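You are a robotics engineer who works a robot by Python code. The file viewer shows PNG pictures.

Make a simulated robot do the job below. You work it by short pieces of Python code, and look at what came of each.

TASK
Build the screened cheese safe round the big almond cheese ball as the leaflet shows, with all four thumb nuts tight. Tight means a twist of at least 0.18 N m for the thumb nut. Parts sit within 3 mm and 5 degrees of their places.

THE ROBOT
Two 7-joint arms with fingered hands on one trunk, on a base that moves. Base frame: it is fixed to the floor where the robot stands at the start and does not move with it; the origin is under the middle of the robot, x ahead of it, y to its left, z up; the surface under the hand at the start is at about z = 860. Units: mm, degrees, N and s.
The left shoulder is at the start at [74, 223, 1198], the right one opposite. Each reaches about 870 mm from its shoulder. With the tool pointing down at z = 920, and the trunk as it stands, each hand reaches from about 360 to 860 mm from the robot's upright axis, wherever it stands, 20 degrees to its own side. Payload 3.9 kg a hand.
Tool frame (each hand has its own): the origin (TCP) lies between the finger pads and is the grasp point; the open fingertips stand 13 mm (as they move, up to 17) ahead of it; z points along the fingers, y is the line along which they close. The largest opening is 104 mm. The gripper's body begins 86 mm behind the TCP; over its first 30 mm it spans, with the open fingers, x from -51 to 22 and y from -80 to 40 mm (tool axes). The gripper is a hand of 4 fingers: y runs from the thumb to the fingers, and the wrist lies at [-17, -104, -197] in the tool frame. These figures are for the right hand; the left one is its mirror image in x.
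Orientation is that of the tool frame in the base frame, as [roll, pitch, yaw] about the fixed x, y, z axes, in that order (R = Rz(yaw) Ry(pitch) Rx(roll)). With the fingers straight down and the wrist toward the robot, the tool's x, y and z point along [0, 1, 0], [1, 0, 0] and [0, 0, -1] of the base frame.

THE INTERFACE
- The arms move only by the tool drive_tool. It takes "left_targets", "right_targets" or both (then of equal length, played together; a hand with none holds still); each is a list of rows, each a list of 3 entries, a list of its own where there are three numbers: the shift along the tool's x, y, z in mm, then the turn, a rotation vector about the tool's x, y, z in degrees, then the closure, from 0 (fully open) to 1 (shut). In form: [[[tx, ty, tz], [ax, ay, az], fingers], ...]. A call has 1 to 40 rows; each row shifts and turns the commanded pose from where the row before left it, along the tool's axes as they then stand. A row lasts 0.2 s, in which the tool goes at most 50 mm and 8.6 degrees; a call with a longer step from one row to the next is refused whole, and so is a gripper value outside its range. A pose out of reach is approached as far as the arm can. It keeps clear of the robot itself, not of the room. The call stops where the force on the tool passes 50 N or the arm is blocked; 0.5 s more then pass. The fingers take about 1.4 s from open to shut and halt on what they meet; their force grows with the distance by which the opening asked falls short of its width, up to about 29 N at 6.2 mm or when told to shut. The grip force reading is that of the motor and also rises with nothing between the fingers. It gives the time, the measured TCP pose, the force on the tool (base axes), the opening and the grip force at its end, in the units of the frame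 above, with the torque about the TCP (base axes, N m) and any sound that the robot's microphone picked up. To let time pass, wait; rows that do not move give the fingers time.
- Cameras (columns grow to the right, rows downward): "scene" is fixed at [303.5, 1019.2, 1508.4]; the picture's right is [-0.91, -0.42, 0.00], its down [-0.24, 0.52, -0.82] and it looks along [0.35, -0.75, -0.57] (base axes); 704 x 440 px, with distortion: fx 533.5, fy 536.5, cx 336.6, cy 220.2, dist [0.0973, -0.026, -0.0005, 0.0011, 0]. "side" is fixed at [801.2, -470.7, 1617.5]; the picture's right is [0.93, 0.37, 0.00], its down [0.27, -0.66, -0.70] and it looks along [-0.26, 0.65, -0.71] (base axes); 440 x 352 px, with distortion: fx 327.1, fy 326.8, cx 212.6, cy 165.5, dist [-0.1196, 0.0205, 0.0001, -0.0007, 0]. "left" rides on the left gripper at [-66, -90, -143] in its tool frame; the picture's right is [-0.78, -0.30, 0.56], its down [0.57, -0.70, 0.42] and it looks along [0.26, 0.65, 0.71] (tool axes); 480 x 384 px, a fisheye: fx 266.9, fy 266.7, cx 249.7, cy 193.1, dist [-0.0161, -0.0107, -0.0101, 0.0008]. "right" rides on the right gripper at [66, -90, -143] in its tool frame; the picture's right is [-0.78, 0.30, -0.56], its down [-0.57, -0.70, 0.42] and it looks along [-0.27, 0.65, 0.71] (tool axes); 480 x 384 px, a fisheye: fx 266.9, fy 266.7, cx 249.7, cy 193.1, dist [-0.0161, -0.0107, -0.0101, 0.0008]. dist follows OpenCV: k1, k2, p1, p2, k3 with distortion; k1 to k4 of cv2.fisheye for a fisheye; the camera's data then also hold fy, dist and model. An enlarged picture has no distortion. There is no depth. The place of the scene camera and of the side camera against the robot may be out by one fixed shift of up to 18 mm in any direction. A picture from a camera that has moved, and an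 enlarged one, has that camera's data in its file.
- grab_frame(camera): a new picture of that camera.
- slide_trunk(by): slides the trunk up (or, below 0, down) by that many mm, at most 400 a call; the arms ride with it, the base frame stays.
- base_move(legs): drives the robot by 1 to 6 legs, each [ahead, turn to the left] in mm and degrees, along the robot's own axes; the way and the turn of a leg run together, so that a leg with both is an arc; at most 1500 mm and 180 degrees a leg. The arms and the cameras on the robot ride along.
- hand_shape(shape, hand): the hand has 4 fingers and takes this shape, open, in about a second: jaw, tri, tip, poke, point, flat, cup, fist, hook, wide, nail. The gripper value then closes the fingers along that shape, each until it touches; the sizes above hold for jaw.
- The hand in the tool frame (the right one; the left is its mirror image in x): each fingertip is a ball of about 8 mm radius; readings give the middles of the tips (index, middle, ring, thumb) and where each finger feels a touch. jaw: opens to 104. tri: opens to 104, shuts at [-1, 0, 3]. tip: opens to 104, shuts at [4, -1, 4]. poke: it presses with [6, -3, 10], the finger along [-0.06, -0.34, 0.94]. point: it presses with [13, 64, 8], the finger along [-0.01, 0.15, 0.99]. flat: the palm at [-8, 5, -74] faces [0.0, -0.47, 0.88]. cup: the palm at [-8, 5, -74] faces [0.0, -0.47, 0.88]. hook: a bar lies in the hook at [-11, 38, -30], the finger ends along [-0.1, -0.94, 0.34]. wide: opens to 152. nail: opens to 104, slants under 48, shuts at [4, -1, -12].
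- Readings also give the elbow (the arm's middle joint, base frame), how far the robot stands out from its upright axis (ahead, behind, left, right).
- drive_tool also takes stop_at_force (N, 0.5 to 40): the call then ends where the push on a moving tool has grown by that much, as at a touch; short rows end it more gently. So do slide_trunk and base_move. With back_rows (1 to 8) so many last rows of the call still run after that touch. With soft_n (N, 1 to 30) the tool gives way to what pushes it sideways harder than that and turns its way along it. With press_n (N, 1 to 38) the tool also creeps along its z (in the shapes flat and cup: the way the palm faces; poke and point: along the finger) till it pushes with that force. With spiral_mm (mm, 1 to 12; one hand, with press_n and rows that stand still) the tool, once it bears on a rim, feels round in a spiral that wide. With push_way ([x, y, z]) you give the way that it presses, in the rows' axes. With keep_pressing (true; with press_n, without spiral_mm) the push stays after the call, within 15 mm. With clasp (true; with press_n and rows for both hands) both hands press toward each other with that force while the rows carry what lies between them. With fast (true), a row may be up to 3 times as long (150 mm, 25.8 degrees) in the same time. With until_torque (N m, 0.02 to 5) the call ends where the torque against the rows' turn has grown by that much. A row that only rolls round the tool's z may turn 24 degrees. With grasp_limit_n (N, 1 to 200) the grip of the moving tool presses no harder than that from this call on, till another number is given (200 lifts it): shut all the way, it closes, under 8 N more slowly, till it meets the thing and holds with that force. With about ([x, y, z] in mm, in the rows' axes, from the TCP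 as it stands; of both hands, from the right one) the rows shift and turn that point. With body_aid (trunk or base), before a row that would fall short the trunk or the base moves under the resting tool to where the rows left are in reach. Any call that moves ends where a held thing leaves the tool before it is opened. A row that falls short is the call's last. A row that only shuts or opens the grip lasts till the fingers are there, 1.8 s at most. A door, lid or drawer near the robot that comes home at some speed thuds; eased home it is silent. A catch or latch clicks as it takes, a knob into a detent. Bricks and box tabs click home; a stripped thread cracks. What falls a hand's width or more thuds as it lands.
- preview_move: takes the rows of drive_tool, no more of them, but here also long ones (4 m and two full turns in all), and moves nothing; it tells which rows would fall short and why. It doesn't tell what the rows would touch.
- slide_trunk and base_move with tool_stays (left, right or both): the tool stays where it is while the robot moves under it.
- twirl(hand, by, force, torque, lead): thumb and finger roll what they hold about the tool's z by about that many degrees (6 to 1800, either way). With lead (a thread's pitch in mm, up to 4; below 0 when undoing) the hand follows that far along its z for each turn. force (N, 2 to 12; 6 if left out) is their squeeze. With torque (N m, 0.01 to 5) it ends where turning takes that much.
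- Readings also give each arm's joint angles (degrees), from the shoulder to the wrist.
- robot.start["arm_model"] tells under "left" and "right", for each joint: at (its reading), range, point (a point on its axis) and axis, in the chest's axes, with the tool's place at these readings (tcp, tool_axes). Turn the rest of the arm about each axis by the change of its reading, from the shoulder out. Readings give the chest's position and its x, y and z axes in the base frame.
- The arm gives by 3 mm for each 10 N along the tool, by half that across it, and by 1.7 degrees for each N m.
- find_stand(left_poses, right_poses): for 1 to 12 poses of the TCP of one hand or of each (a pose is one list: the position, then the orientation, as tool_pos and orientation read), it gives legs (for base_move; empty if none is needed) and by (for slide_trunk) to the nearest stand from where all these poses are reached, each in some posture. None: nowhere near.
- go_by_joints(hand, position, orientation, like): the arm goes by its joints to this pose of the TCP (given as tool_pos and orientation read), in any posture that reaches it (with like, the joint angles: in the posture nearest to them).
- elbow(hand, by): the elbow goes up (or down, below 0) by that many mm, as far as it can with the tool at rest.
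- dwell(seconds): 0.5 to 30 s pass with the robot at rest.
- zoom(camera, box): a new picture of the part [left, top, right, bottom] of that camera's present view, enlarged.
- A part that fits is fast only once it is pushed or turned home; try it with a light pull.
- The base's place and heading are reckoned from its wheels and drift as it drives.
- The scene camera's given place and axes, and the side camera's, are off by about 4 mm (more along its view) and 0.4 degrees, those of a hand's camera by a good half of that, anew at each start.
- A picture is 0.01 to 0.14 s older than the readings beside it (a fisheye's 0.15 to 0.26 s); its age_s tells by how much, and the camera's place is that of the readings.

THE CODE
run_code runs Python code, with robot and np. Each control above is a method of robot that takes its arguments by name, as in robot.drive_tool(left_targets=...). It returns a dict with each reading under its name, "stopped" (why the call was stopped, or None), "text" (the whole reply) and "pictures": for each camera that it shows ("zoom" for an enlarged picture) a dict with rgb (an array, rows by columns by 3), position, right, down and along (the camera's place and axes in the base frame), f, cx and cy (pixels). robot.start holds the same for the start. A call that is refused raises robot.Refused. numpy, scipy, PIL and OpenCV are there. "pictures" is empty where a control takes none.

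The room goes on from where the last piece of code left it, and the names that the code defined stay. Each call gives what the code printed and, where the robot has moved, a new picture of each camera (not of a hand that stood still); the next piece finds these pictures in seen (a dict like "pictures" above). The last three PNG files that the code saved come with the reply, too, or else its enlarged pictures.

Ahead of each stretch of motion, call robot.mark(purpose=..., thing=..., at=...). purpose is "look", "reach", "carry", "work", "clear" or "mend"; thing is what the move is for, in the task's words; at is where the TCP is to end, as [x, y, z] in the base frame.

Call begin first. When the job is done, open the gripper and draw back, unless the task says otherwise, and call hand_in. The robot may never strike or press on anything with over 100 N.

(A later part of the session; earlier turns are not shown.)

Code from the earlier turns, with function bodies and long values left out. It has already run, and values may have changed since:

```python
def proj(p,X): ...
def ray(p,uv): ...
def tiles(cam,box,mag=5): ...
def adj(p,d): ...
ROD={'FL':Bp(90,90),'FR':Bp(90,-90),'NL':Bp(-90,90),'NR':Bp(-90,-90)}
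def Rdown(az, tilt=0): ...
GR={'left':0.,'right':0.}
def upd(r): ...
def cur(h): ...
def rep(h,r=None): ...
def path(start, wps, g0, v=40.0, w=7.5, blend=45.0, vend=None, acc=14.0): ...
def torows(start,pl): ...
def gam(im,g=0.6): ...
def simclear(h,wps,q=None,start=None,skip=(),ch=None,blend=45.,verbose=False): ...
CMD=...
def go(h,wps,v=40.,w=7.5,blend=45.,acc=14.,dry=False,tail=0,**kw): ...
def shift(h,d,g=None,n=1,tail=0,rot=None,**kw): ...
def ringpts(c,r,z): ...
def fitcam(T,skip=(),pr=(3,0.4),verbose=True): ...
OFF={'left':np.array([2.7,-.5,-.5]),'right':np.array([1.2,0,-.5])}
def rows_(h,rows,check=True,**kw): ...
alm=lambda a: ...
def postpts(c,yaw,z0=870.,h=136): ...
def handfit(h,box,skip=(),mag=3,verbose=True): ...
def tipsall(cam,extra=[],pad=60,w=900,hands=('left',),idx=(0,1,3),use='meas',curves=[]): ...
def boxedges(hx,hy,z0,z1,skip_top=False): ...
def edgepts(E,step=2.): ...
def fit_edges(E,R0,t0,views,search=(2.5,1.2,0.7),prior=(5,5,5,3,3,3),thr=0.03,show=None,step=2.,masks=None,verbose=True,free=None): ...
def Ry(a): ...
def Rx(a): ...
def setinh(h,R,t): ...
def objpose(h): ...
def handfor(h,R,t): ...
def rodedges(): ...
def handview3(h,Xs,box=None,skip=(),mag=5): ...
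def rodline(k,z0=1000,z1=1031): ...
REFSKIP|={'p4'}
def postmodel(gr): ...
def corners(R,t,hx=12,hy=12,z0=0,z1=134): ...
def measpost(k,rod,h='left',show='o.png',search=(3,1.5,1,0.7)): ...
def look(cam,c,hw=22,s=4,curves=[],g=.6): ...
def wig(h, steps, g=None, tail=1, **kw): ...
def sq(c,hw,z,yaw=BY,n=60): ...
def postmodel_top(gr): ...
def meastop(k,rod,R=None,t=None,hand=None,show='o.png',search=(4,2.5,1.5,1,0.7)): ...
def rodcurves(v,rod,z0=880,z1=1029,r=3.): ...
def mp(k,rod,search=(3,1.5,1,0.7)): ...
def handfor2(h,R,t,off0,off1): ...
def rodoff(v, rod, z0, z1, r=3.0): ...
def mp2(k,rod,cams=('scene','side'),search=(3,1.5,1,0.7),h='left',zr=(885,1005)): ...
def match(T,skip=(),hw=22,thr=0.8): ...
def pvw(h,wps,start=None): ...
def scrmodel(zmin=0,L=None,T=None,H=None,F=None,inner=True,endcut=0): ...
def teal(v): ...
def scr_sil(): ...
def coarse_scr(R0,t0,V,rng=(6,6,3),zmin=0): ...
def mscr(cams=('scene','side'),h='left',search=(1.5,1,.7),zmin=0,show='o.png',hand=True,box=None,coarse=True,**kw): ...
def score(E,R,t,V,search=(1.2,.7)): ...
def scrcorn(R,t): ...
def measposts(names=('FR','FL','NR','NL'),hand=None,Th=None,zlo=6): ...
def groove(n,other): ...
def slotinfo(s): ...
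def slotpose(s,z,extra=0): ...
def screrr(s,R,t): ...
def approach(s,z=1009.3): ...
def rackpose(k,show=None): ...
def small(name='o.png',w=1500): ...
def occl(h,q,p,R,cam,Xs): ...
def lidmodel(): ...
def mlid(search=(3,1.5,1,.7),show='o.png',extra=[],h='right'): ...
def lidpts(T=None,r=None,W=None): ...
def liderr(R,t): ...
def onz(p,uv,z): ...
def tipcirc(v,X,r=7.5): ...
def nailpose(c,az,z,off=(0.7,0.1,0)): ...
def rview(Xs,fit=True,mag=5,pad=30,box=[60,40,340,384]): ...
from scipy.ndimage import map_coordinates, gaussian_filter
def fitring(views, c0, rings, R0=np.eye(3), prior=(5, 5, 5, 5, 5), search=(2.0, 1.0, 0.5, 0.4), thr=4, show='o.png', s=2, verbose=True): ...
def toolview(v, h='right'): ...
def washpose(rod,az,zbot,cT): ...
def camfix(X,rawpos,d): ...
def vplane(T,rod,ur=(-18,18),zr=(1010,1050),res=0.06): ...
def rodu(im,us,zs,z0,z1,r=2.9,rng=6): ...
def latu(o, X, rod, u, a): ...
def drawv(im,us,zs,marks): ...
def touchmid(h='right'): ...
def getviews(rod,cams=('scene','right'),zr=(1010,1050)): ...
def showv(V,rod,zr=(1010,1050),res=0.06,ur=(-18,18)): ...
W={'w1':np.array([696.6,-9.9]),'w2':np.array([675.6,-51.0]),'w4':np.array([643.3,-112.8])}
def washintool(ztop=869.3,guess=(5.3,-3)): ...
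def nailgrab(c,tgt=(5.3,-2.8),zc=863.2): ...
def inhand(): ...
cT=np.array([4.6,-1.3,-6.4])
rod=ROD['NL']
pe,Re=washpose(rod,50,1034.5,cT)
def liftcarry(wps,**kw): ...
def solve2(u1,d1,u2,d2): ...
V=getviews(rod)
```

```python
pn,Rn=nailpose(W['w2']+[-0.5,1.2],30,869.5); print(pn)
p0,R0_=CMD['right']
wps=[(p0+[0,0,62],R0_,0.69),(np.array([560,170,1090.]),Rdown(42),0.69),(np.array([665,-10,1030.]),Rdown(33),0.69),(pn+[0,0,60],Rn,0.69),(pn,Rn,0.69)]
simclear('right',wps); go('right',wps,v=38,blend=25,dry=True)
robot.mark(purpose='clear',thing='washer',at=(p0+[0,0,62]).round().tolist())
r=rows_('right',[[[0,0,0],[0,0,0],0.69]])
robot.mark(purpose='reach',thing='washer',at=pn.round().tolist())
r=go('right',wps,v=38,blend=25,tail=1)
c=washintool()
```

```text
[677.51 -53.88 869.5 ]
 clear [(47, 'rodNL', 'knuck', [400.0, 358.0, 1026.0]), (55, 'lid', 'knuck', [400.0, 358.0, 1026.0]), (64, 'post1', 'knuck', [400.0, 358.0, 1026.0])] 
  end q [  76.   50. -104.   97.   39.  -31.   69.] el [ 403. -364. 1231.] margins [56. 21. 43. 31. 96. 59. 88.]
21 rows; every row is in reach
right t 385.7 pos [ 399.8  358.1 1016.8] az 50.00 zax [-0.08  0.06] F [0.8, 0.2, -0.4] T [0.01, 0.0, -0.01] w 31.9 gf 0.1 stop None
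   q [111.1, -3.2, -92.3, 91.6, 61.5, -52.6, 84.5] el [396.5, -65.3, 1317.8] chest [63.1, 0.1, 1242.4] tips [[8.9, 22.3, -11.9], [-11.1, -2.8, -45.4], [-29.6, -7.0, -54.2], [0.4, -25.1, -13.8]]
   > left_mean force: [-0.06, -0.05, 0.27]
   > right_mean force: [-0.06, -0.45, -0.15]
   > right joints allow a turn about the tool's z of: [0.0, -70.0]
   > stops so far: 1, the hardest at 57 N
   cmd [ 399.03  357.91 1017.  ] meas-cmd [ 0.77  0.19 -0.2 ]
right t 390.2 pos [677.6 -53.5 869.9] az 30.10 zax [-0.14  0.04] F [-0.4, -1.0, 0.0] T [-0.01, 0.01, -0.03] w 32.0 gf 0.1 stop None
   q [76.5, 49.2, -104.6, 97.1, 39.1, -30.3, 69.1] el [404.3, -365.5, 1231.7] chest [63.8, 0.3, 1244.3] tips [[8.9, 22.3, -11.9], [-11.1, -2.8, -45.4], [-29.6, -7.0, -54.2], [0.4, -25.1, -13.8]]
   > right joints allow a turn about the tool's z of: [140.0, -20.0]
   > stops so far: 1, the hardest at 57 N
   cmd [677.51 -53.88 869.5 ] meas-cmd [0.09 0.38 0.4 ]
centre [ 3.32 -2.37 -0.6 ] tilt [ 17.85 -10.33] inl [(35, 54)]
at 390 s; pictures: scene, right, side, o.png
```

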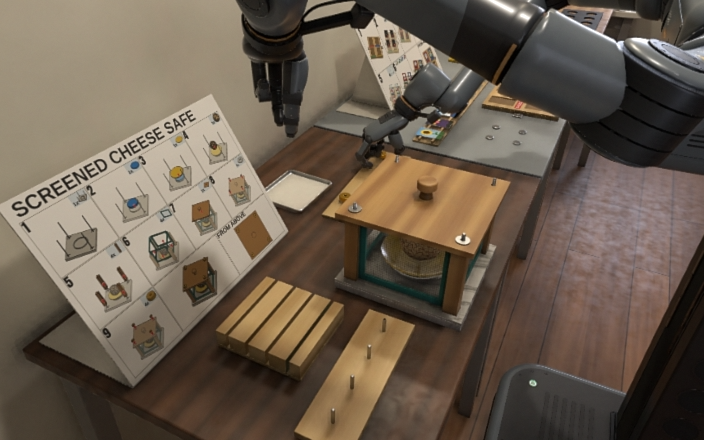

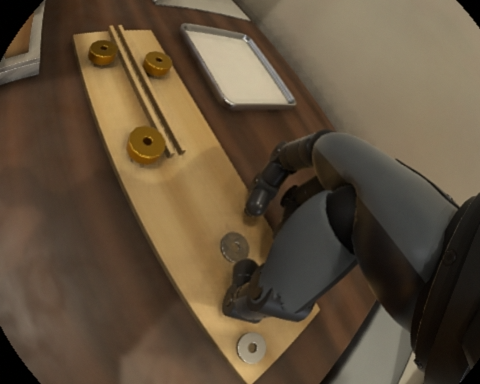

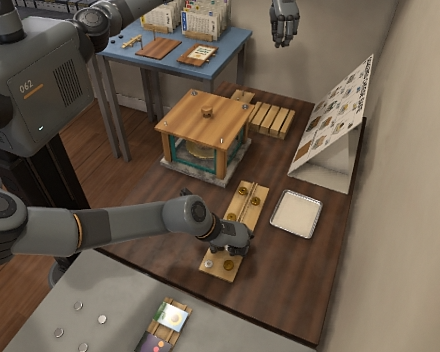

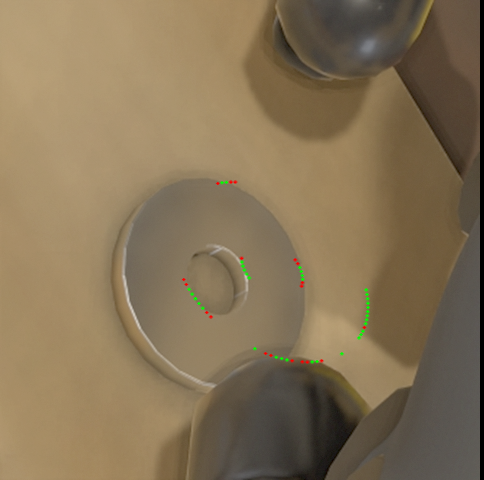

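```python
def washintool(ztop=869.3,px=None):
    p,R=cur('right'); zt=(p[2]+OFF['right'][2])-ztop-0.7
    z=robot.zoom(camera='right',box=[205,205,275,275])['pictures']['zoom']; tv=toolview(z)
    if px is None:
        # coarse search of the outer rim
        g=gaussian_filter(gam(z['rgb'],.6).astype(float),(1.5,1.5,0)); gm=np.sqrt((np.gradient(g,axis=0)**2+np.gradient(g,axis=1)**2).sum(-1)); gm=np.minimum(gm,5)
        best=(-1,)
        for x in np.arange(-3,14,.5):
            for y in np.arange(-12,6,.5):
                uv=proj(tv,np.vstack([ringpts([x,y],11,zt),ringpts([x,y],3.45,zt)[::2]])); s=map_coordinates(gm,[uv[:,1],uv[:,0]],order=1).mean()
                if s>best[0]: best=(s,x,y)
        gs=best[1:]
    else:
        d=ray(tv,px); gs=(tv['position']+d*(zt-tv['position'][2])/d[2])[:2]
    c,Rw=fitring([tv],[gs[0],gs[1],zt],[(11,0,0,360),(3.45,0,0,360)],prior=(20,20,.02,.3,.3),search=(1,.5,.4))
    return c
c=washintool()
```

```text
centre [ 8.84 -7.63 -0.6 ] tilt [-0.49 -0.13] inl [(81, 123)]
at 390 s; pictures: o.png
```

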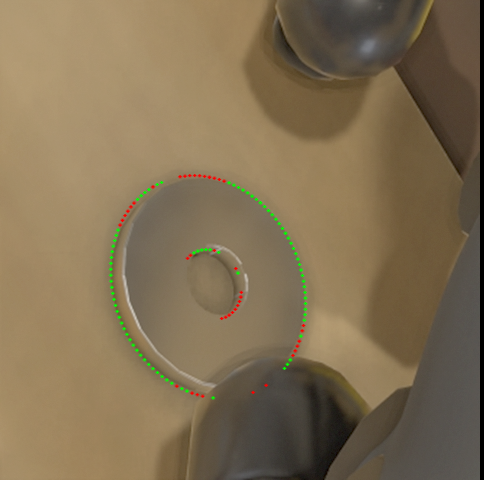

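```python
z=robot.zoom(camera='right',box=[205,205,275,275])['pictures']['zoom']; tv=toolview(z); print(tv['position'],z.get('age_s'))
for zt in(-0.6,1,2.5,4):
    d=ray(tv,(216,280)); gs=tv['position']+d*(zt-tv['position'][2])/d[2]; print(zt,gs)
c,Rw=fitring([tv],gs,[(11,0,0,360),(3.45,0,0,360)],prior=(20,20,20,.3,.3),search=(.6,.4,.3))
T=tiles('right',[60,20,340,384],3); d=fitcam(T,skip=tuple(REFSKIP)+('mc',),pr=(5,0.4))
v=adj(z,d); dd=ray(v,(216,280)); print('world',v['position']+dd*(869.3-v['position'][2])/dd[2])
```

```text
[  66.64  -89.25 -141.73] 0.243
-0.6 [ 8.47 -6.98 -0.6 ]
1 [ 7.81 -6.05  1.  ]
2.5 [ 7.19 -5.18  2.5 ]
4 [ 6.57 -4.3   4.  ]
centre [ 5.17 -2.5   7.03] tilt [0.15 1.8 ] inl [(124, 145)]
cam fit [ 2.47 -0.08  6.24 -0.18 -0.04  0.04] n 3 inl 3 med 0.02
world [675.27 -50.64 869.3 ]
at 390 s; pictures: o.png
```

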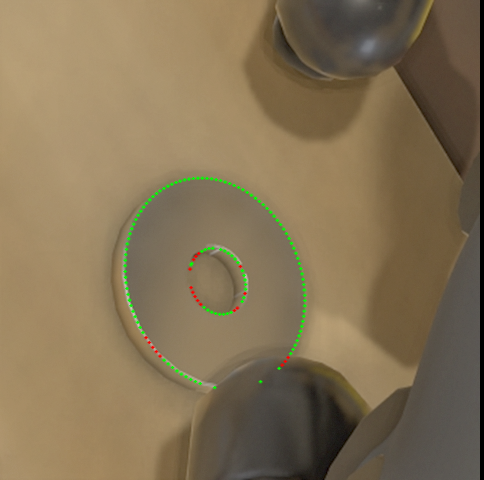

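```python
r=nailgrab(np.array([5.5,-2.8]),zc=862.8); REFSKIP.add('w2')
cT=inhand()
```

```text
right t 391.1 pos [678.9 -53.  864.5] az 30.10 zax [-0.05  0.09] F [0.1, 1.0, 0.8] T [0.04, 0.01, 0.01] w 32.2 gf 0.1 stop None
   q [75.6, 48.8, -104.3, 96.3, 38.2, -30.0, 69.3] el [407.2, -360.7, 1227.6] chest [63.3, -0.0, 1244.3] tips [[8.9, 22.3, -11.9], [-11.1, -2.8, -45.4], [-29.6, -7.0, -54.2], [0.4, -25.1, -13.8]]
   > right_touch: [[12.5, 17.4, -4.5], -, -, [6.5, -19.7, -3.7]]
   > right joints allow a turn about the tool's z of: [140.0, -20.0]
   > stops so far: 1, the hardest at 57 N
   cmd [677.41 -53.71 862.8 ] meas-cmd [1.49 0.71 1.7 ]
  resync; cmd was [677.41 -53.71 862.8 ]
right t 391.7 pos [678.8 -53.  864.4] az 29.90 zax [-0.05  0.09] F [0.9, 0.3, 3.0] T [0.03, 0.03, -0.02] w 32.3 gf 0.1 stop None
   q [75.6, 48.8, -104.3, 96.4, 38.1, -30.1, 69.4] el [407.2, -360.7, 1227.6] chest [63.5, 0.1, 1244.3] tips [[8.9, 22.3, -11.9], [-11.1, -2.8, -45.4], [-29.6, -7.0, -54.2], [0.4, -25.1, -13.8]]
   > left_mean force: [-0.14, 0.15, -0.05]
   > right_mean force: [0.85, 0.05, 2.82]
   > right_touch: [[12.8, 17.8, -3.5], -, -, [6.5, -20.2, -3.5]]
   > right joints allow a turn about the tool's z of: [140.0, -20.0]
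   > stops so far: 1, the hardest at 57 N
   cmd [677.8  -53.63 861.93] meas-cmd [1.   0.63 2.47]
  resync; cmd was [677.8  -53.63 861.93]
right t 393.0 pos [678.6 -52.6 864. ] az 30.00 zax [-0.05  0.09] F [-0.3, -0.3, 4.3] T [0.01, 0.02, 0.04] w 16.0 gf 5.4 stop None
   q [75.6, 48.7, -104.3, 96.3, 38.2, -30.1, 69.3] el [404.8, -360.6, 1227.9] chest [63.4, 0.1, 1244.3] tips [[7.3, 12.7, -12.3], [-10.6, -2.7, -46.6], [-30.8, -7.6, -55.5], [-0.3, -18.0, -14.8]]
   > left_mean force: [-0.26, 0.05, -0.12]
   > right_mean force: [0.03, 0.19, 3.23]
   > right_touch: [[4.5, 8.5, -6.3], -, -, [1.0, -13.1, -5.7]]
   > right joints allow a turn about the tool's z of: [140.0, -20.0]
   > stops so far: 1, the hardest at 57 N
   cmd [677.33 -53.6  861.7 ] meas-cmd [1.27 1.   2.3 ]
centre [ 3.28 -4.13 -6.5 ] tilt [0.85 1.45] inl [(108, 132)]
touch mid [ 2.75 -2.3  -6.  ] cT [ 3.48 -1.93 -5.8 ]
at 393 s; pictures: scene, right, side, o.png
```

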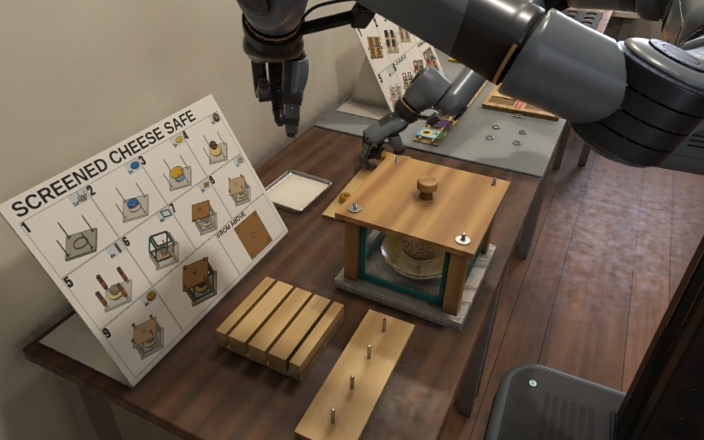

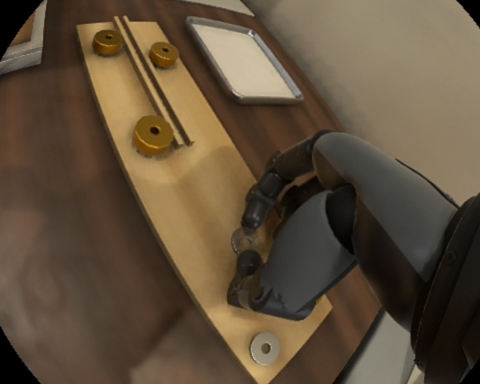

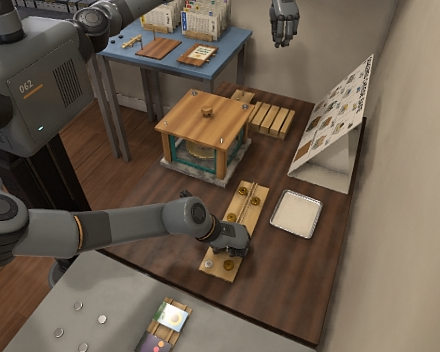

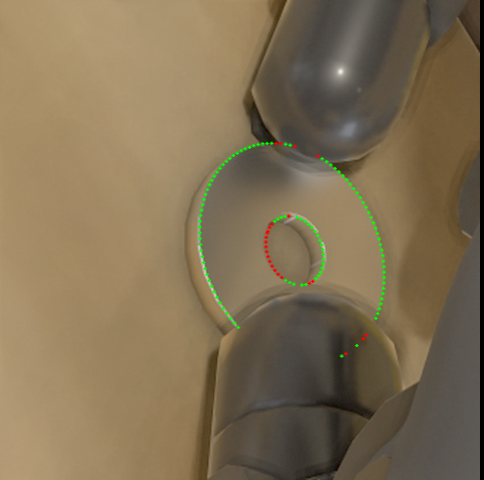

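```python
cT=np.array([3.4,-2.1,-5.7]); rod=ROD['NR']
pe,Re=washpose(rod,45,1034.0,cT)
wps=[(np.array([650,-30,990.]),Rdown(32),1.0),(np.array([520,70,1072.]),Rdown(40),1.0),(pe+[0,0,34],Re,1.0),(pe,Re,1.0)]
simclear('right',[(CMD['right'][0]+[0,0,26],CMD['right'][1],1.0)]+wps)
def liftcarry(wps,g=1.0,zs=(8,16,26),tail=2,**kw):
    p0,R0_=CMD['right']; rows=torows(CMD['right'],[(p0+[0,0,z],R0_,g) for z in zs])
    st=(p0+[0,0,zs[-1]],R0_); rows+=torows(st,path(st,wps,g,36,7.5,30,acc=14.)); rows+=[[[0,0,0],[0,0,0],g]]*tail
    return rows_('right',rows,**kw)
robot.mark(purpose='carry',thing='washer',at=pe.round().tolist())
r=liftcarry(wps)
V=getviews(rod); o_=showv(V,rod)
```

```text
clear [(52, 'rodNR', 'knuck', [390.0, 177.0, 1032.0]), (61, 'lid', 'knuck', [390.0, 177.0, 1032.0]), (69, 'post2', 'knuck', [390.0, 177.0, 1032.0])] 
  end q [103.  29. -95. 132.  47. -62.  96.] el [ 435. -225. 1337.] margins [ 65.  52.  43.  10. 107.  52.  76.]
right t 397.6 pos [ 390.8  177.6 1032.9] az 45.00 zax [ 0.07 -0.21] F [0.7, -0.2, -0.3] T [0.02, -0.03, -0.01] w 13.0 gf 5.4 stop None
   q [102.6, 28.6, -95.0, 131.9, 47.3, -62.6, 95.5] el [437.5, -225.1, 1337.6] chest [63.4, 0.3, 1246.6] tips [[7.3, 12.7, -12.3], [-11.0, -3.5, -54.8], [-30.2, -5.8, -61.4], [-0.2, -18.3, -12.7]]
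   > left_mean force: [0.31, -0.1, -0.35]
   > right_mean force: [0.06, 0.19, -0.5]
   > right_touch: [[2.8, 7.9, -4.6], -, -, [-1.7, -12.2, -5.1]]
   > right joints allow a turn about the tool's z of: [90.0, -50.0]
   > stops so far: 1, the hardest at 57 N
   cmd [ 390.17  176.8  1031.8 ] meas-cmd [0.63 0.8  1.1 ]
scene u [-0.99 -0.1 ]
right u [ 0.15 -0.99]
at 398 s; pictures: scene, right, side, o.png
```

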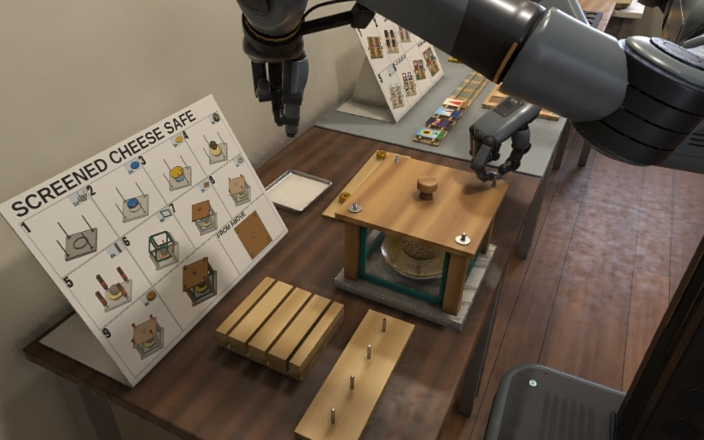

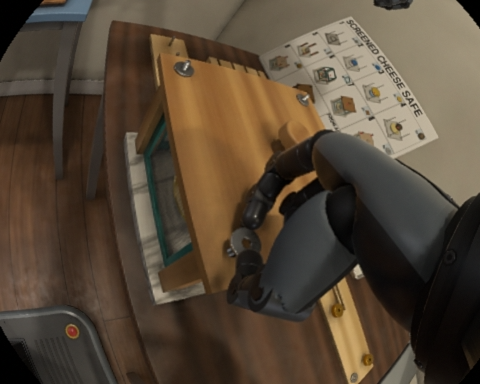

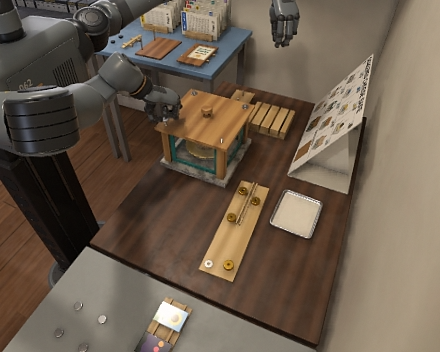

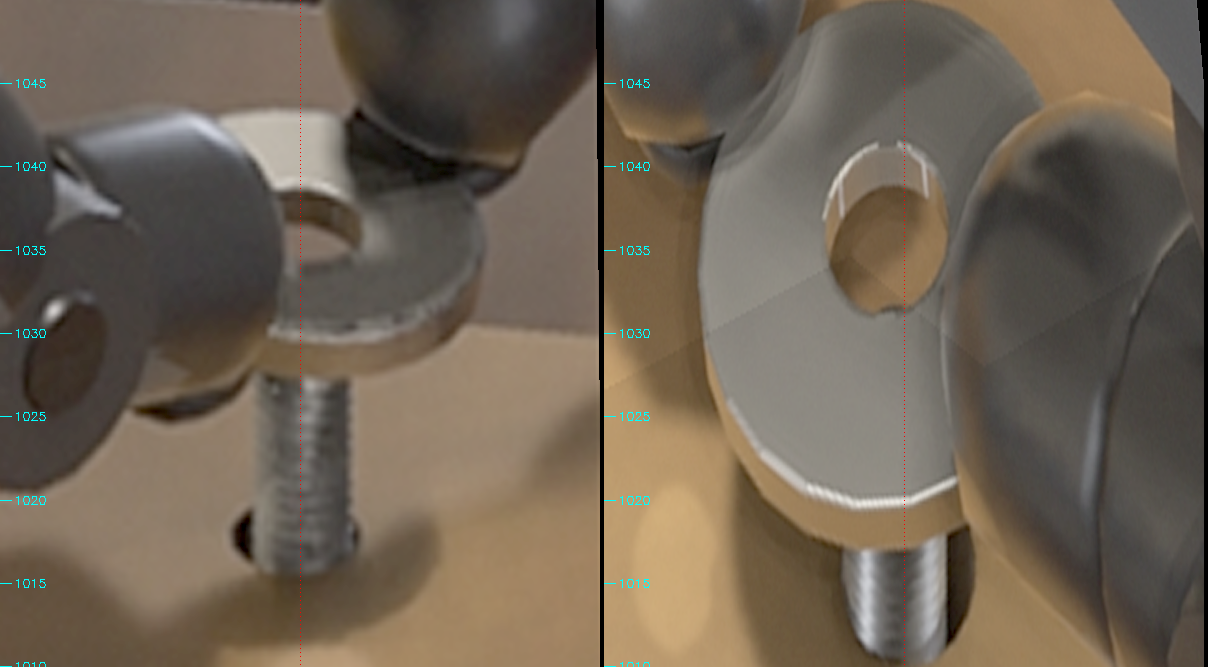

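```python
robot.mark(purpose='carry',thing='washer',at=[390,177,1016])
r=wig('right',[([0.0,-0.4,-2.2],[0,0,0])]+[([0,0,-2.7],[0,0,0])]*5,stop_at_force=3)
V=getviews(rod); o_=showv(V,rod,zr=(1000,1040))
```

```text
right t 399.2 pos [ 390.7  176.5 1017.7] az 45.00 zax [ 0.07 -0.21] F [-0.1, -0.6, -0.1] T [0.03, -0.02, 0.03] w 13.0 gf 4.3 stop None
   q [100.9, 27.7, -96.9, 131.2, 44.3, -62.4, 96.3] el [438.2, -223.6, 1324.6] chest [63.8, -0.0, 1246.6] tips [[7.5, 12.2, -10.7], [-11.0, -3.5, -54.8], [-30.2, -5.8, -61.4], [-0.2, -18.3, -12.7]]
   > right_touch: [[2.3, 8.5, -4.8], -, -, [-1.9, -12.4, -5.1]]
   > right joints allow a turn about the tool's z of: [90.0, -50.0]
   > stops so far: 1, the hardest at 57 N
   cmd [ 390.17  176.4  1016.1 ] meas-cmd [0.53 0.1  1.6 ]
scene u [-0.99 -0.1 ]
right u [ 0.17 -0.99]
at 399 s; pictures: scene, right, side, o.png
```

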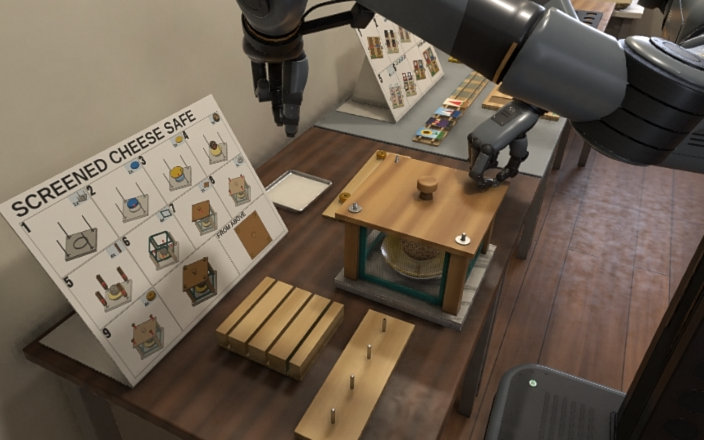

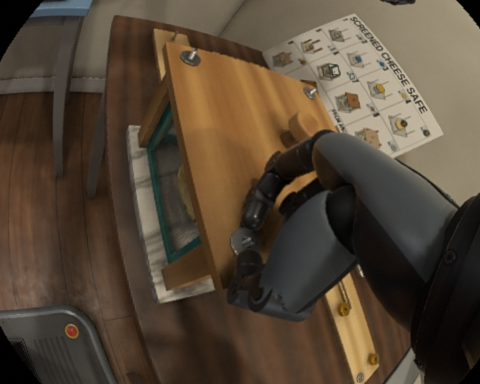

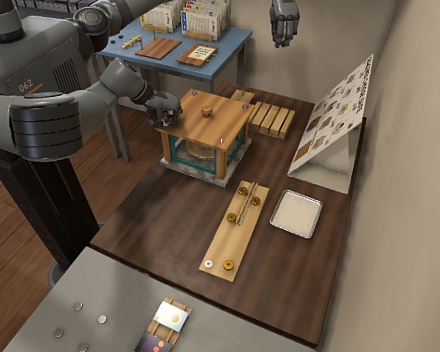

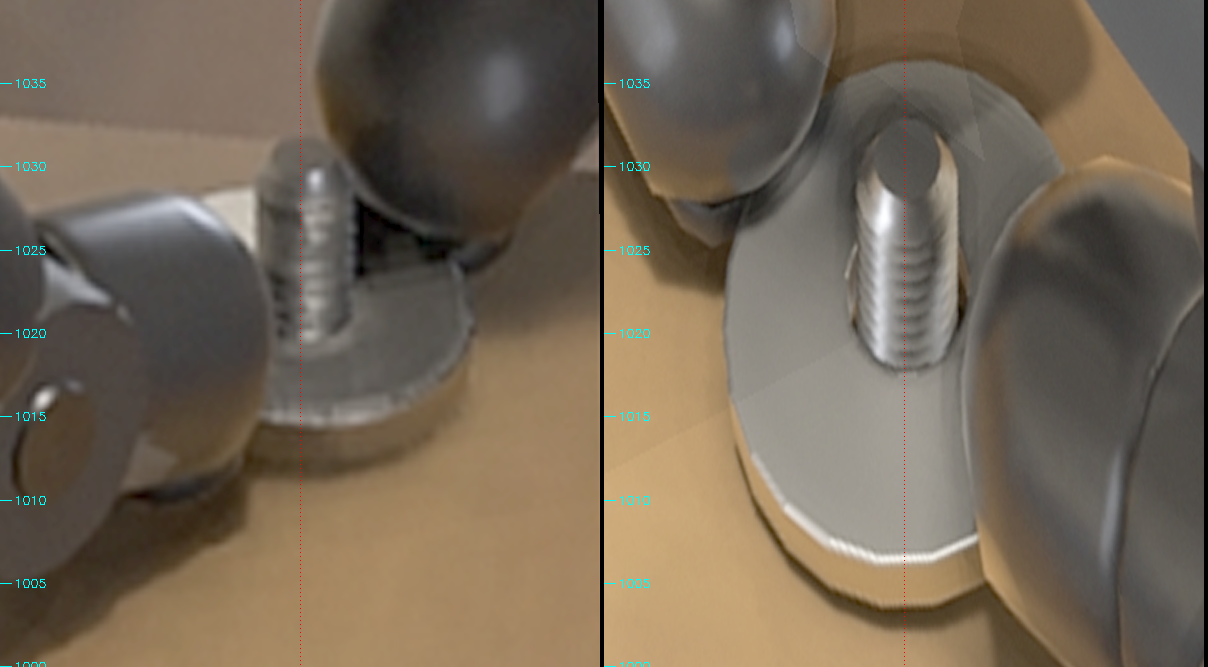

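```python
pn,Rn=nailpose(W['w4']+[-0.6,1.6],42,869.5); print(pn)
p0,R0_=CMD['right']
wps=[(p0+[0,0,45],R0_,0.69),(np.array([520,40,1062.]),Rdown(43),0.70),(pn+[-8,14,80],Rn,0.71),(pn,Rn,0.71)]
simclear('right',wps); go('right',wps,v=38,blend=25,dry=True)
robot.mark(purpose='clear',thing='washer',at=(p0+[0,0,45]).round().tolist())
r=rows_('right',[[[0,0,0],[0,0,0],0.69]])
robot.mark(purpose='reach',thing='washer',at=pn.round().tolist())
r=go('right',wps,v=38,blend=25,tail=2)
c=washintool()
```

```text
[ 645.87 -114.55  869.5 ]
 clear [(48, 'rodNR', 'knuck', [391.0, 176.0, 1027.0]), (56, 'lid', 'knuck', [391.0, 176.0, 1027.0]), (65, 'post2', 'knuck', [391.0, 176.0, 1027.0])] 
  end q [  76.   61. -107.  105.   45.  -20.   50.] el [ 372. -410. 1254.] margins [ 66.  51.  38.   8. 109.  52.  76.]
17 rows; every row is in reach
right t 400.7 pos [ 390.8  176.5 1017.9] az 45.00 zax [ 0.07 -0.21] F [0.4, 0.1, -0.4] T [-0.01, 0.01, 0.05] w 31.6 gf 0.2 stop None
   q [100.9, 27.7, -96.9, 131.2, 44.3, -62.4, 96.3] el [438.2, -223.6, 1324.6] chest [63.7, -0.1, 1246.6] tips [[9.0, 23.0, -11.0], [-11.0, -3.7, -46.1], [-29.2, -6.6, -54.2], [-0.6, -25.5, -12.9]]
   > left_mean force: [-0.05, 0.24, 0.04]
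   > right_mean force: [-0.12, 0.03, 0.0]
   > right joints allow a turn about the tool's z of: [90.0, -50.0]
   > stops so far: 1, the hardest at 57 N
   cmd [ 390.17  176.4  1016.1 ] meas-cmd [0.63 0.1  1.8 ]
right t 404.6 pos [ 647.2 -114.4  870.3] az 42.20 zax [ 0.07 -0.07] F [-0.3, 0.5, -0.7] T [-0.01, -0.04, 0.02] w 30.2 gf 0.0 stop None
   q [75.1, 61.7, -105.3, 105.2, 47.5, -21.0, 46.9] el [370.5, -415.5, 1248.1] chest [62.5, 0.6, 1241.8] tips [[8.7, 22.2, -10.9], [-11.0, -3.7, -46.1], [-29.2, -6.6, -54.2], [-0.2, -24.3, -13.4]]
   > left_mean force: [-0.4, 0.48, -0.31]
   > right_mean force: [-0.03, -0.16, -0.73]
   > right joints allow a turn about the tool's z of: [150.0, -10.0]
   > stops so far: 1, the hardest at 57 N
   cmd [ 645.87 -114.55  869.5 ] meas-cmd [1.33 0.15 0.8 ]
centre [ 3.23 -0.73 -0.2 ] tilt [0.62 0.36] inl [(125, 155)]
at 405 s; pictures: scene, right, side, o.png
```

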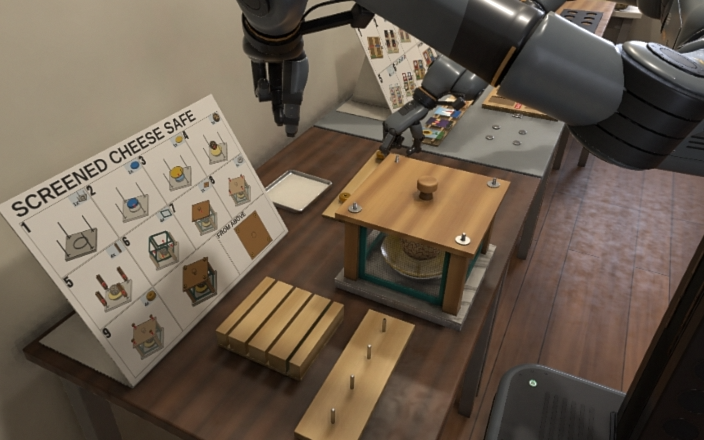

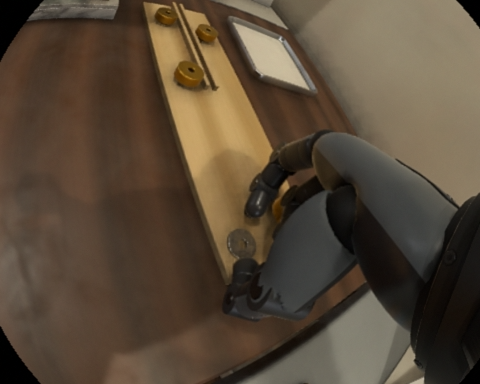

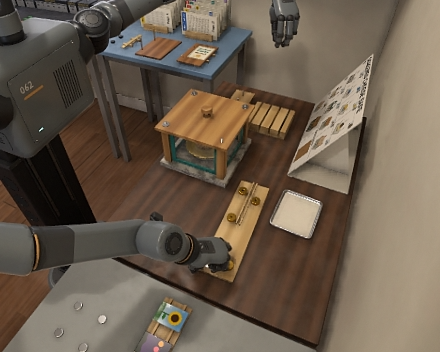

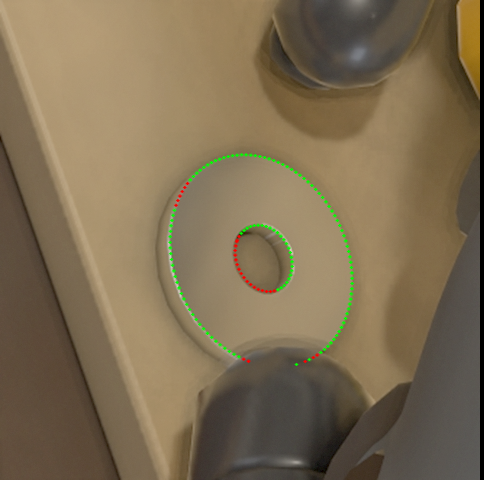

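```python
def nailgrab(c,tgt=(5.3,-2.8),zc=863.2):
    p,R=CMD['right']; d=R@np.array([c[0]-tgt[0],c[1]-tgt[1],0]); d[2]=zc-p[2]
    shift('right',d,n=2,stop_at_force=5)
    rows_('right',[[[0,0,0],[0,0,0],GR['right']]]*2,press_n=3)
    return rows_('right',[[[0,0,0],[0,0,0],1.0]]*4,press_n=3,grasp_limit_n=5)
r=nailgrab(c,zc=862.4); REFSKIP.add('w4')
cT=inhand()
```

```text
right t 405.5 pos [ 649.9 -113.7  864. ] az 42.20 zax [ 0.21 -0.08] F [-0.2, -1.0, 2.8] T [0.03, 0.02, 0.0] w 30.2 gf 0.0 stop None
   q [75.5, 60.7, -106.3, 103.8, 46.9, -20.0, 47.7] el [371.8, -408.6, 1244.9] chest [62.8, -0.1, 1240.9] tips [[8.6, 20.4, -11.4], [-11.0, -3.7, -46.1], [-29.2, -6.6, -54.2], [-0.2, -24.3, -13.4]]
   > right_touch: [[12.1, 18.5, -4.0], -, -, [6.2, -18.4, -4.3]]
   > right joints allow a turn about the tool's z of: [160.0, -10.0]
   > stops so far: 1, the hardest at 57 N
   cmd [ 648.79 -114.7   862.4 ] meas-cmd [1.11 1.   1.6 ]
  resync; cmd was [ 648.79 -114.7   862.4 ]
right t 406.1 pos [ 649.8 -113.7  863.8] az 42.20 zax [ 0.07 -0.07] F [0.2, 0.1, 2.6] T [0.03, 0.04, 0.02] w 31.1 gf 0.1 stop None
   q [75.5, 60.7, -106.3, 103.8, 47.0, -20.0, 47.7] el [371.8, -408.6, 1244.9] chest [63.0, -0.1, 1240.8] tips [[8.6, 21.9, -11.3], [-11.0, -3.7, -46.1], [-29.2, -6.6, -54.2], [-0.2, -24.3, -13.4]]
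   > left_mean force: [-0.46, 0.07, -0.28]
   > right_mean force: [-0.59, -1.0, 2.67]
   > right_touch: [[12.4, 18.0, -4.9], -, -, [5.3, -18.8, -4.9]]
   > right joints allow a turn about the tool's z of: [160.0, -10.0]
   > stops so far: 1, the hardest at 57 N
   cmd [ 649.04 -114.72  862.  ] meas-cmd [0.76 1.02 1.8 ]
  resync; cmd was [ 649.04 -114.72  862.  ]
right t 407.4 pos [ 650.  -113.5  863.8] az 42.20 zax [ 0.07 -0.07] F [-1.5, -0.7, 4.0] T [-0.03, 0.07, 0.01] w 16.8 gf 5.5 stop None
   q [75.5, 60.7, -106.3, 103.8, 47.0, -20.0, 47.7] el [371.8, -408.6, 1244.9] chest [63.1, 0.1, 1240.8] tips [[8.2, 14.3, -12.4], [-10.8, -3.6, -47.7], [-29.6, -6.7, -55.5], [1.4, -17.8, -12.9]]
   > left_mean force: [0.3, -0.01, -0.47]
   > right_mean force: [-0.08, -0.13, 2.93]
   > right_touch: [[8.4, 9.2, -6.2], -, -, [5.1, -12.3, -5.5]]
   > right joints allow a turn about the tool's z of: [160.0, -10.0]
   > stops so far: 1, the hardest at 57 N
   cmd [ 649.16 -114.97  862.12] meas-cmd [0.84 1.47 1.68]
centre [ 5.75 -2.79 -6.5 ] tilt [0.84 1.39] inl [(113, 141)]
touch mid [ 6.75 -1.55 -5.85] cT [ 5.95 -0.59 -5.8 ]
at 407 s; pictures: scene, right, side, o.png
```

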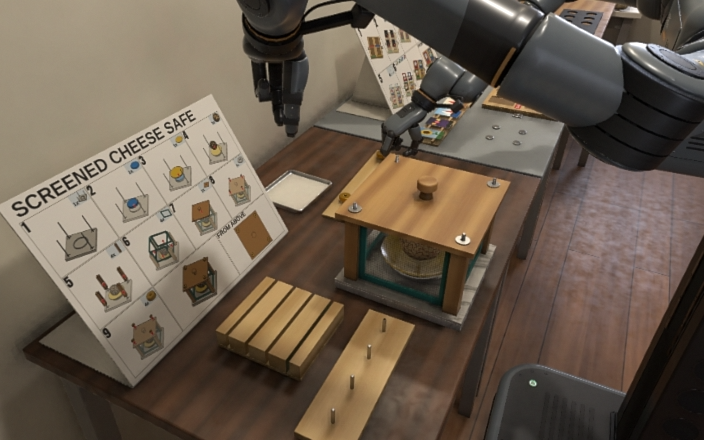

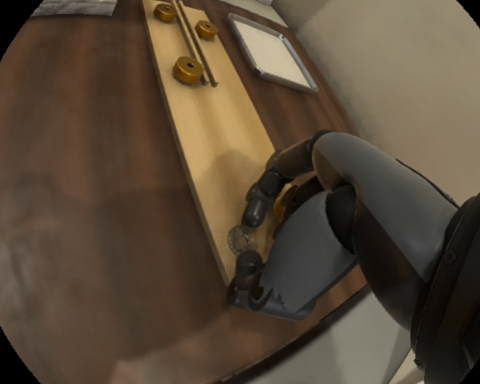

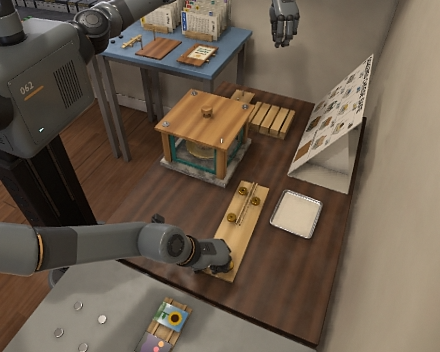

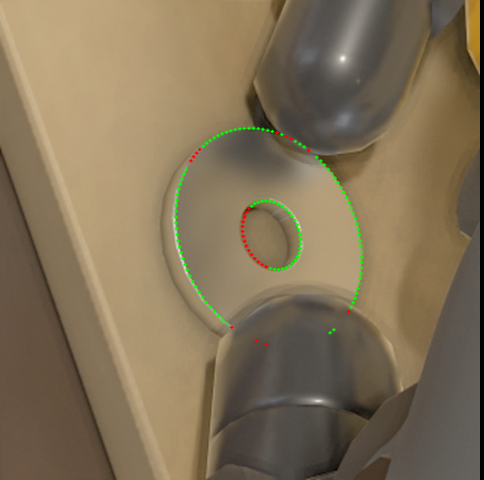

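```python
cT=np.array([6.1,-1.0,-5.7]); rod=ROD['FR']
pe,Re=washpose(rod,45,1034.0,cT)
wps=[(np.array([635,-60,990.]),Rdown(43),1.0),(np.array([598,80,1066.]),Rdown(45),1.0),(pe+[0,0,30],Re,1.0),(pe,Re,1.0)]
simclear('right',[(CMD['right'][0]+[0,0,26],CMD['right'][1],1.0)]+wps)
robot.mark(purpose='carry',thing='washer',at=pe.round().tolist())
r=liftcarry(wps)
V=getviews(rod); o_=showv(V,rod)
```

```text
clear [(52, 'rodFR', 'knuck', [571.0, 165.0, 1032.0]), (62, 'lid', 'knuck', [571.0, 165.0, 1032.0]), (69, 'post4', 'knuck', [571.0, 165.0, 1032.0])] 
  end q [101.  33. -97. 108.  61. -44.  68.] el [ 434. -250. 1330.] margins [ 66.  56.  40.  26.  96.  70. 104.]
right t 411.7 pos [ 571.1  164.6 1031.5] az 45.00 zax [-0.07  0.07] F [0.3, -0.5, 0.0] T [0.0, 0.01, 0.0] w 14.4 gf 4.7 stop None
   q [100.8, 33.2, -96.9, 107.9, 60.9, -44.8, 68.0] el [433.2, -250.0, 1330.0] chest [63.5, -0.5, 1242.7] tips [[8.1, 13.2, -12.3], [-10.9, -2.7, -56.0], [-30.1, -4.7, -61.8], [-0.8, -17.9, -13.0]]
   > left_mean force: [-0.35, 0.06, 0.19]
   > right_mean force: [0.13, -0.12, -0.34]
   > right_touch: [[7.6, 7.8, -5.6], -, -, [5.1, -13.4, -4.1]]
   > right joints allow a turn about the tool's z of: [120.0, -120.0]
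   > stops so far: 1, the hardest at 57 N
   cmd [ 571.05  164.72 1031.8 ] meas-cmd [ 0.05 -0.12 -0.3 ]
scene u [-0.95 -0.3 ]
right u [ 0.18 -0.98]
at 412 s; pictures: scene, right, side, o.png
```

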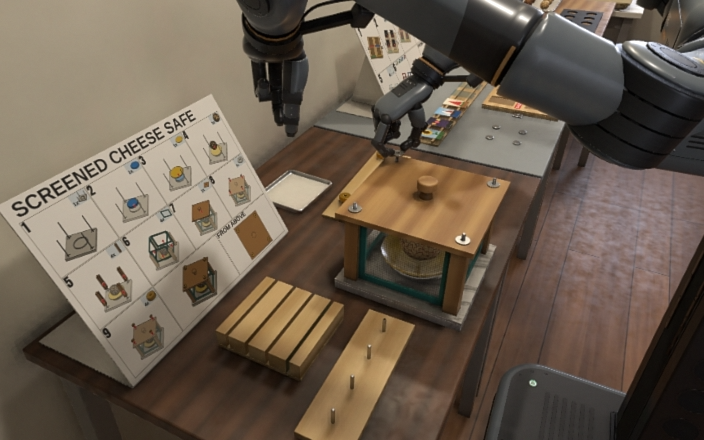

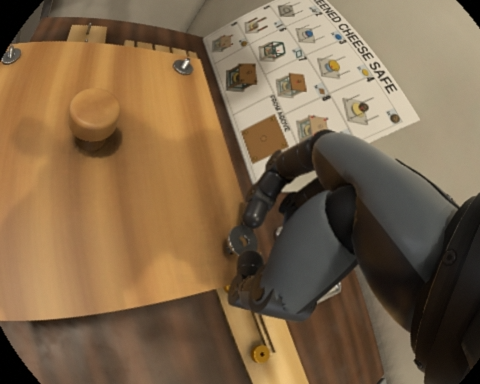

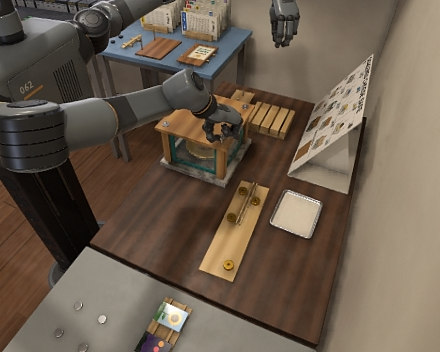

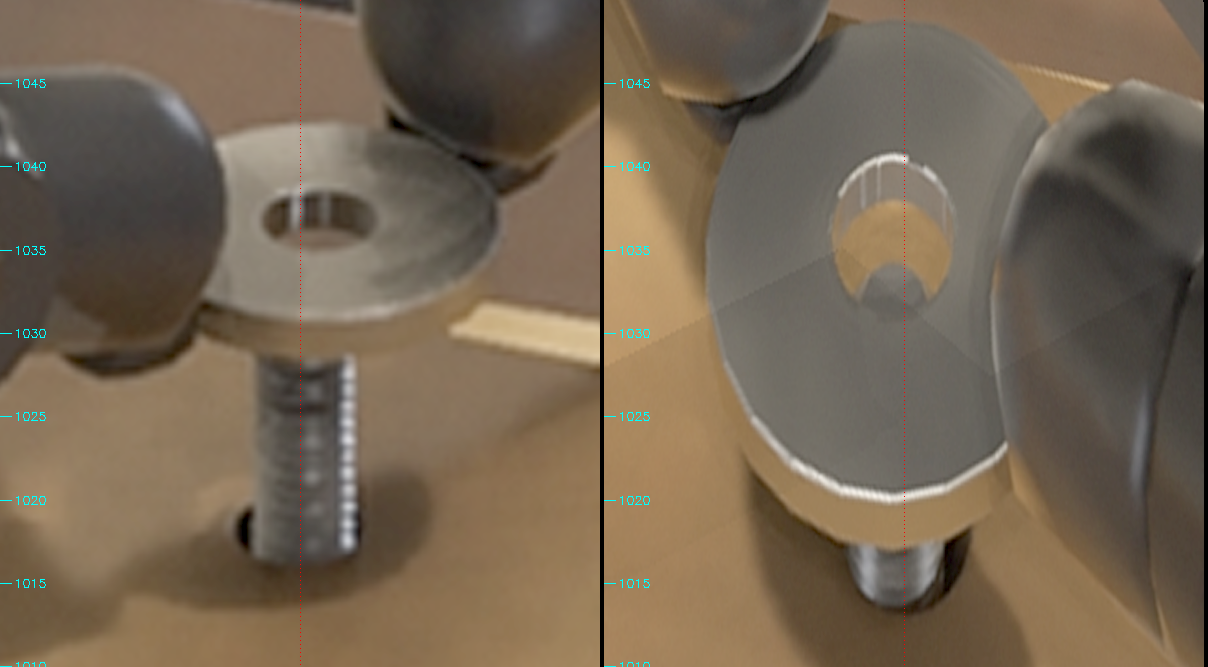

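```python
robot.mark(purpose='carry',thing='washer',at=[572,165,1016])
r=wig('right',[([0.8,0.15,-1.2],[0,0,0]),([0,0,-1.8],[0,0,0])]+[([0,0,-2.56],[0,0,0])]*5,stop_at_force=3)
V=getviews(rod); o_=showv(V,rod,zr=(1000,1040))
```

```text
right t 413.6 pos [ 571.5  164.9 1015.7] az 45.00 zax [-0.07  0.07] F [0.4, -0.1, 1.4] T [0.05, -0.02, -0.02] w 14.4 gf 4.6 stop None
   q [99.0, 32.2, -97.7, 107.0, 58.3, -44.2, 68.9] el [439.1, -249.6, 1320.0] chest [63.3, -0.2, 1242.8] tips [[8.2, 13.0, -10.6], [-11.3, -1.5, -55.8], [-29.9, -4.9, -63.6], [0.7, -18.7, -13.2]]
   > right_touch: [[8.2, 7.5, -5.2], -, -, [4.5, -13.1, -5.4]]
   > right joints allow a turn about the tool's z of: [120.0, -120.0]
   > stops so far: 1, the hardest at 57 N
   cmd [ 571.85  164.87 1016.  ] meas-cmd [-0.35  0.03 -0.3 ]
scene u [-0.95 -0.3 ]
right u [ 0.19 -0.98]
at 414 s; pictures: scene, right, side, o.png
```

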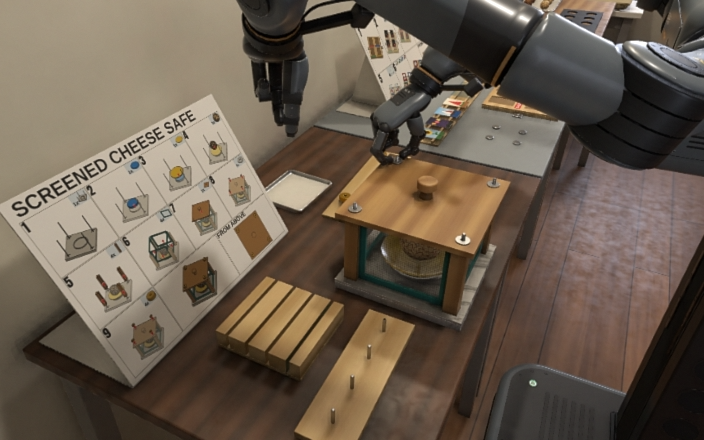

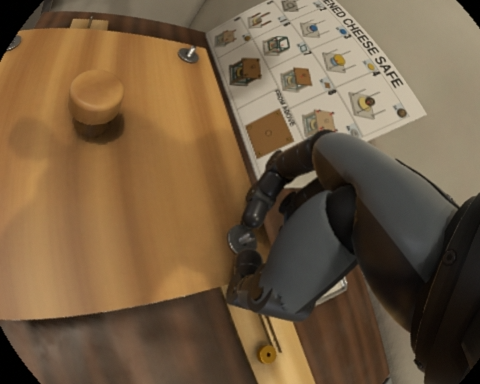

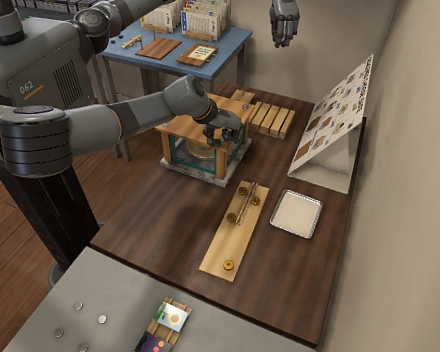

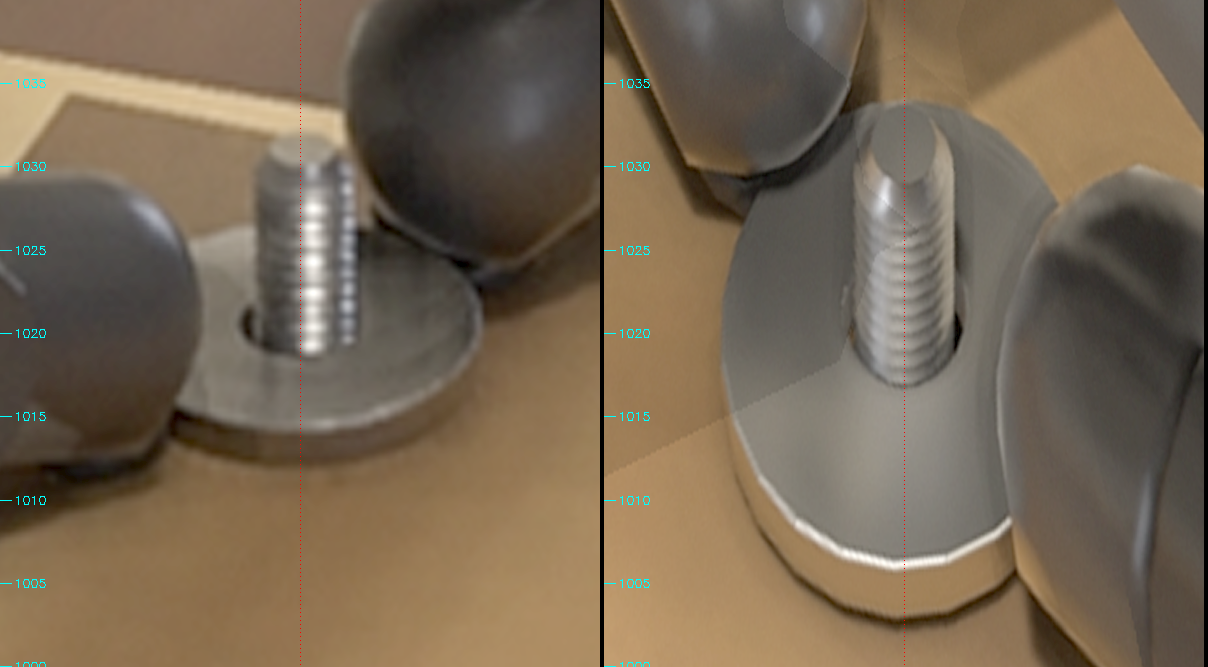

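```python
p0,R0_=CMD['right']
robot.mark(purpose='clear',thing='washer',at=(p0+[0,0,48]).round().tolist())
r=rows_('right',[[[0,0,0],[0,0,0],0.69]])
r=go('right',[(p0+[0,0,48],R0_,0.69)],v=30)
NUT={'n1':np.array([694.4,116.3]),'n2':np.array([647.9,138.7]),'n3':np.array([649.3,36.5]),'n4':np.array([691.5,-101.1])}
robot.mark(purpose='reach',thing='thumb nut',at=[649,36,880])
r=upd(robot.hand_shape(shape='tip',hand='right')); GR['right']=0.; rep('right')
```

```text
right t 414.9 pos [ 571.4  164.8 1015.3] az 45.10 zax [-0.07 -0.07] F [-0.3, 0.4, -0.4] T [-0.02, 0.0, -0.01] w 32.2 gf 0.0 stop None
   q [99.0, 32.2, -97.8, 107.0, 58.3, -44.2, 68.9] el [438.7, -248.8, 1316.7] chest [63.4, -0.2, 1242.7] tips [[9.0, 22.8, -12.3], [-10.7, -2.8, -45.9], [-30.2, -7.3, -54.2], [0.0, -24.6, -13.0]]
   > left_mean force: [-0.07, 0.05, 0.02]
   > right_mean force: [0.07, 0.14, 0.57]
   > right joints allow a turn about the tool's z of: [120.0, -120.0]
   > stops so far: 1, the hardest at 57 N
   cmd [ 571.85  164.87 1016.  ] meas-cmd [-0.45 -0.07 -0.7 ]
right t 416.1 pos [ 571.8  164.7 1064.2] az 45.10 zax [-0.07 -0.07] F [0.5, -0.4, -1.0] T [-0.03, -0.05, 0.01] w 32.3 gf 0.0 stop None
   q [104.3, 34.9, -94.6, 108.7, 67.1, -46.1, 65.0] el [427.0, -250.7, 1345.5] chest [63.2, 1.0, 1238.9] tips [[9.0, 22.8, -12.3], [-10.7, -2.8, -45.9], [-30.1, -6.9, -54.4], [0.0, -24.6, -13.0]]
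   > right joints allow a turn about the tool's z of: [110.0, -120.0]
   > stops so far: 1, the hardest at 57 N
   cmd [ 571.85  164.87 1064.  ] meas-cmd [-0.05 -0.17  0.2 ]
right t 417.0 pos [ 572.   164.6 1064. ] az 45.00 zax [-0.07  0.07] F [-0.1, 0.1, -0.8] T [-0.02, -0.02, -0.01] w 100.5 gf 0.0 stop None
   q [104.3, 34.9, -94.6, 108.6, 67.0, -46.1, 65.0] el [427.0, -250.7, 1345.5] chest [63.2, 1.0, 1238.9] tips [[12.2, 53.4, 5.0], [-10.7, -2.8, -45.9], [-30.1, -6.9, -54.4], [-0.5, -59.6, 2.7]]
   > stops so far: 1, the hardest at 57 N
at 417 s; pictures: scene, right, side
```

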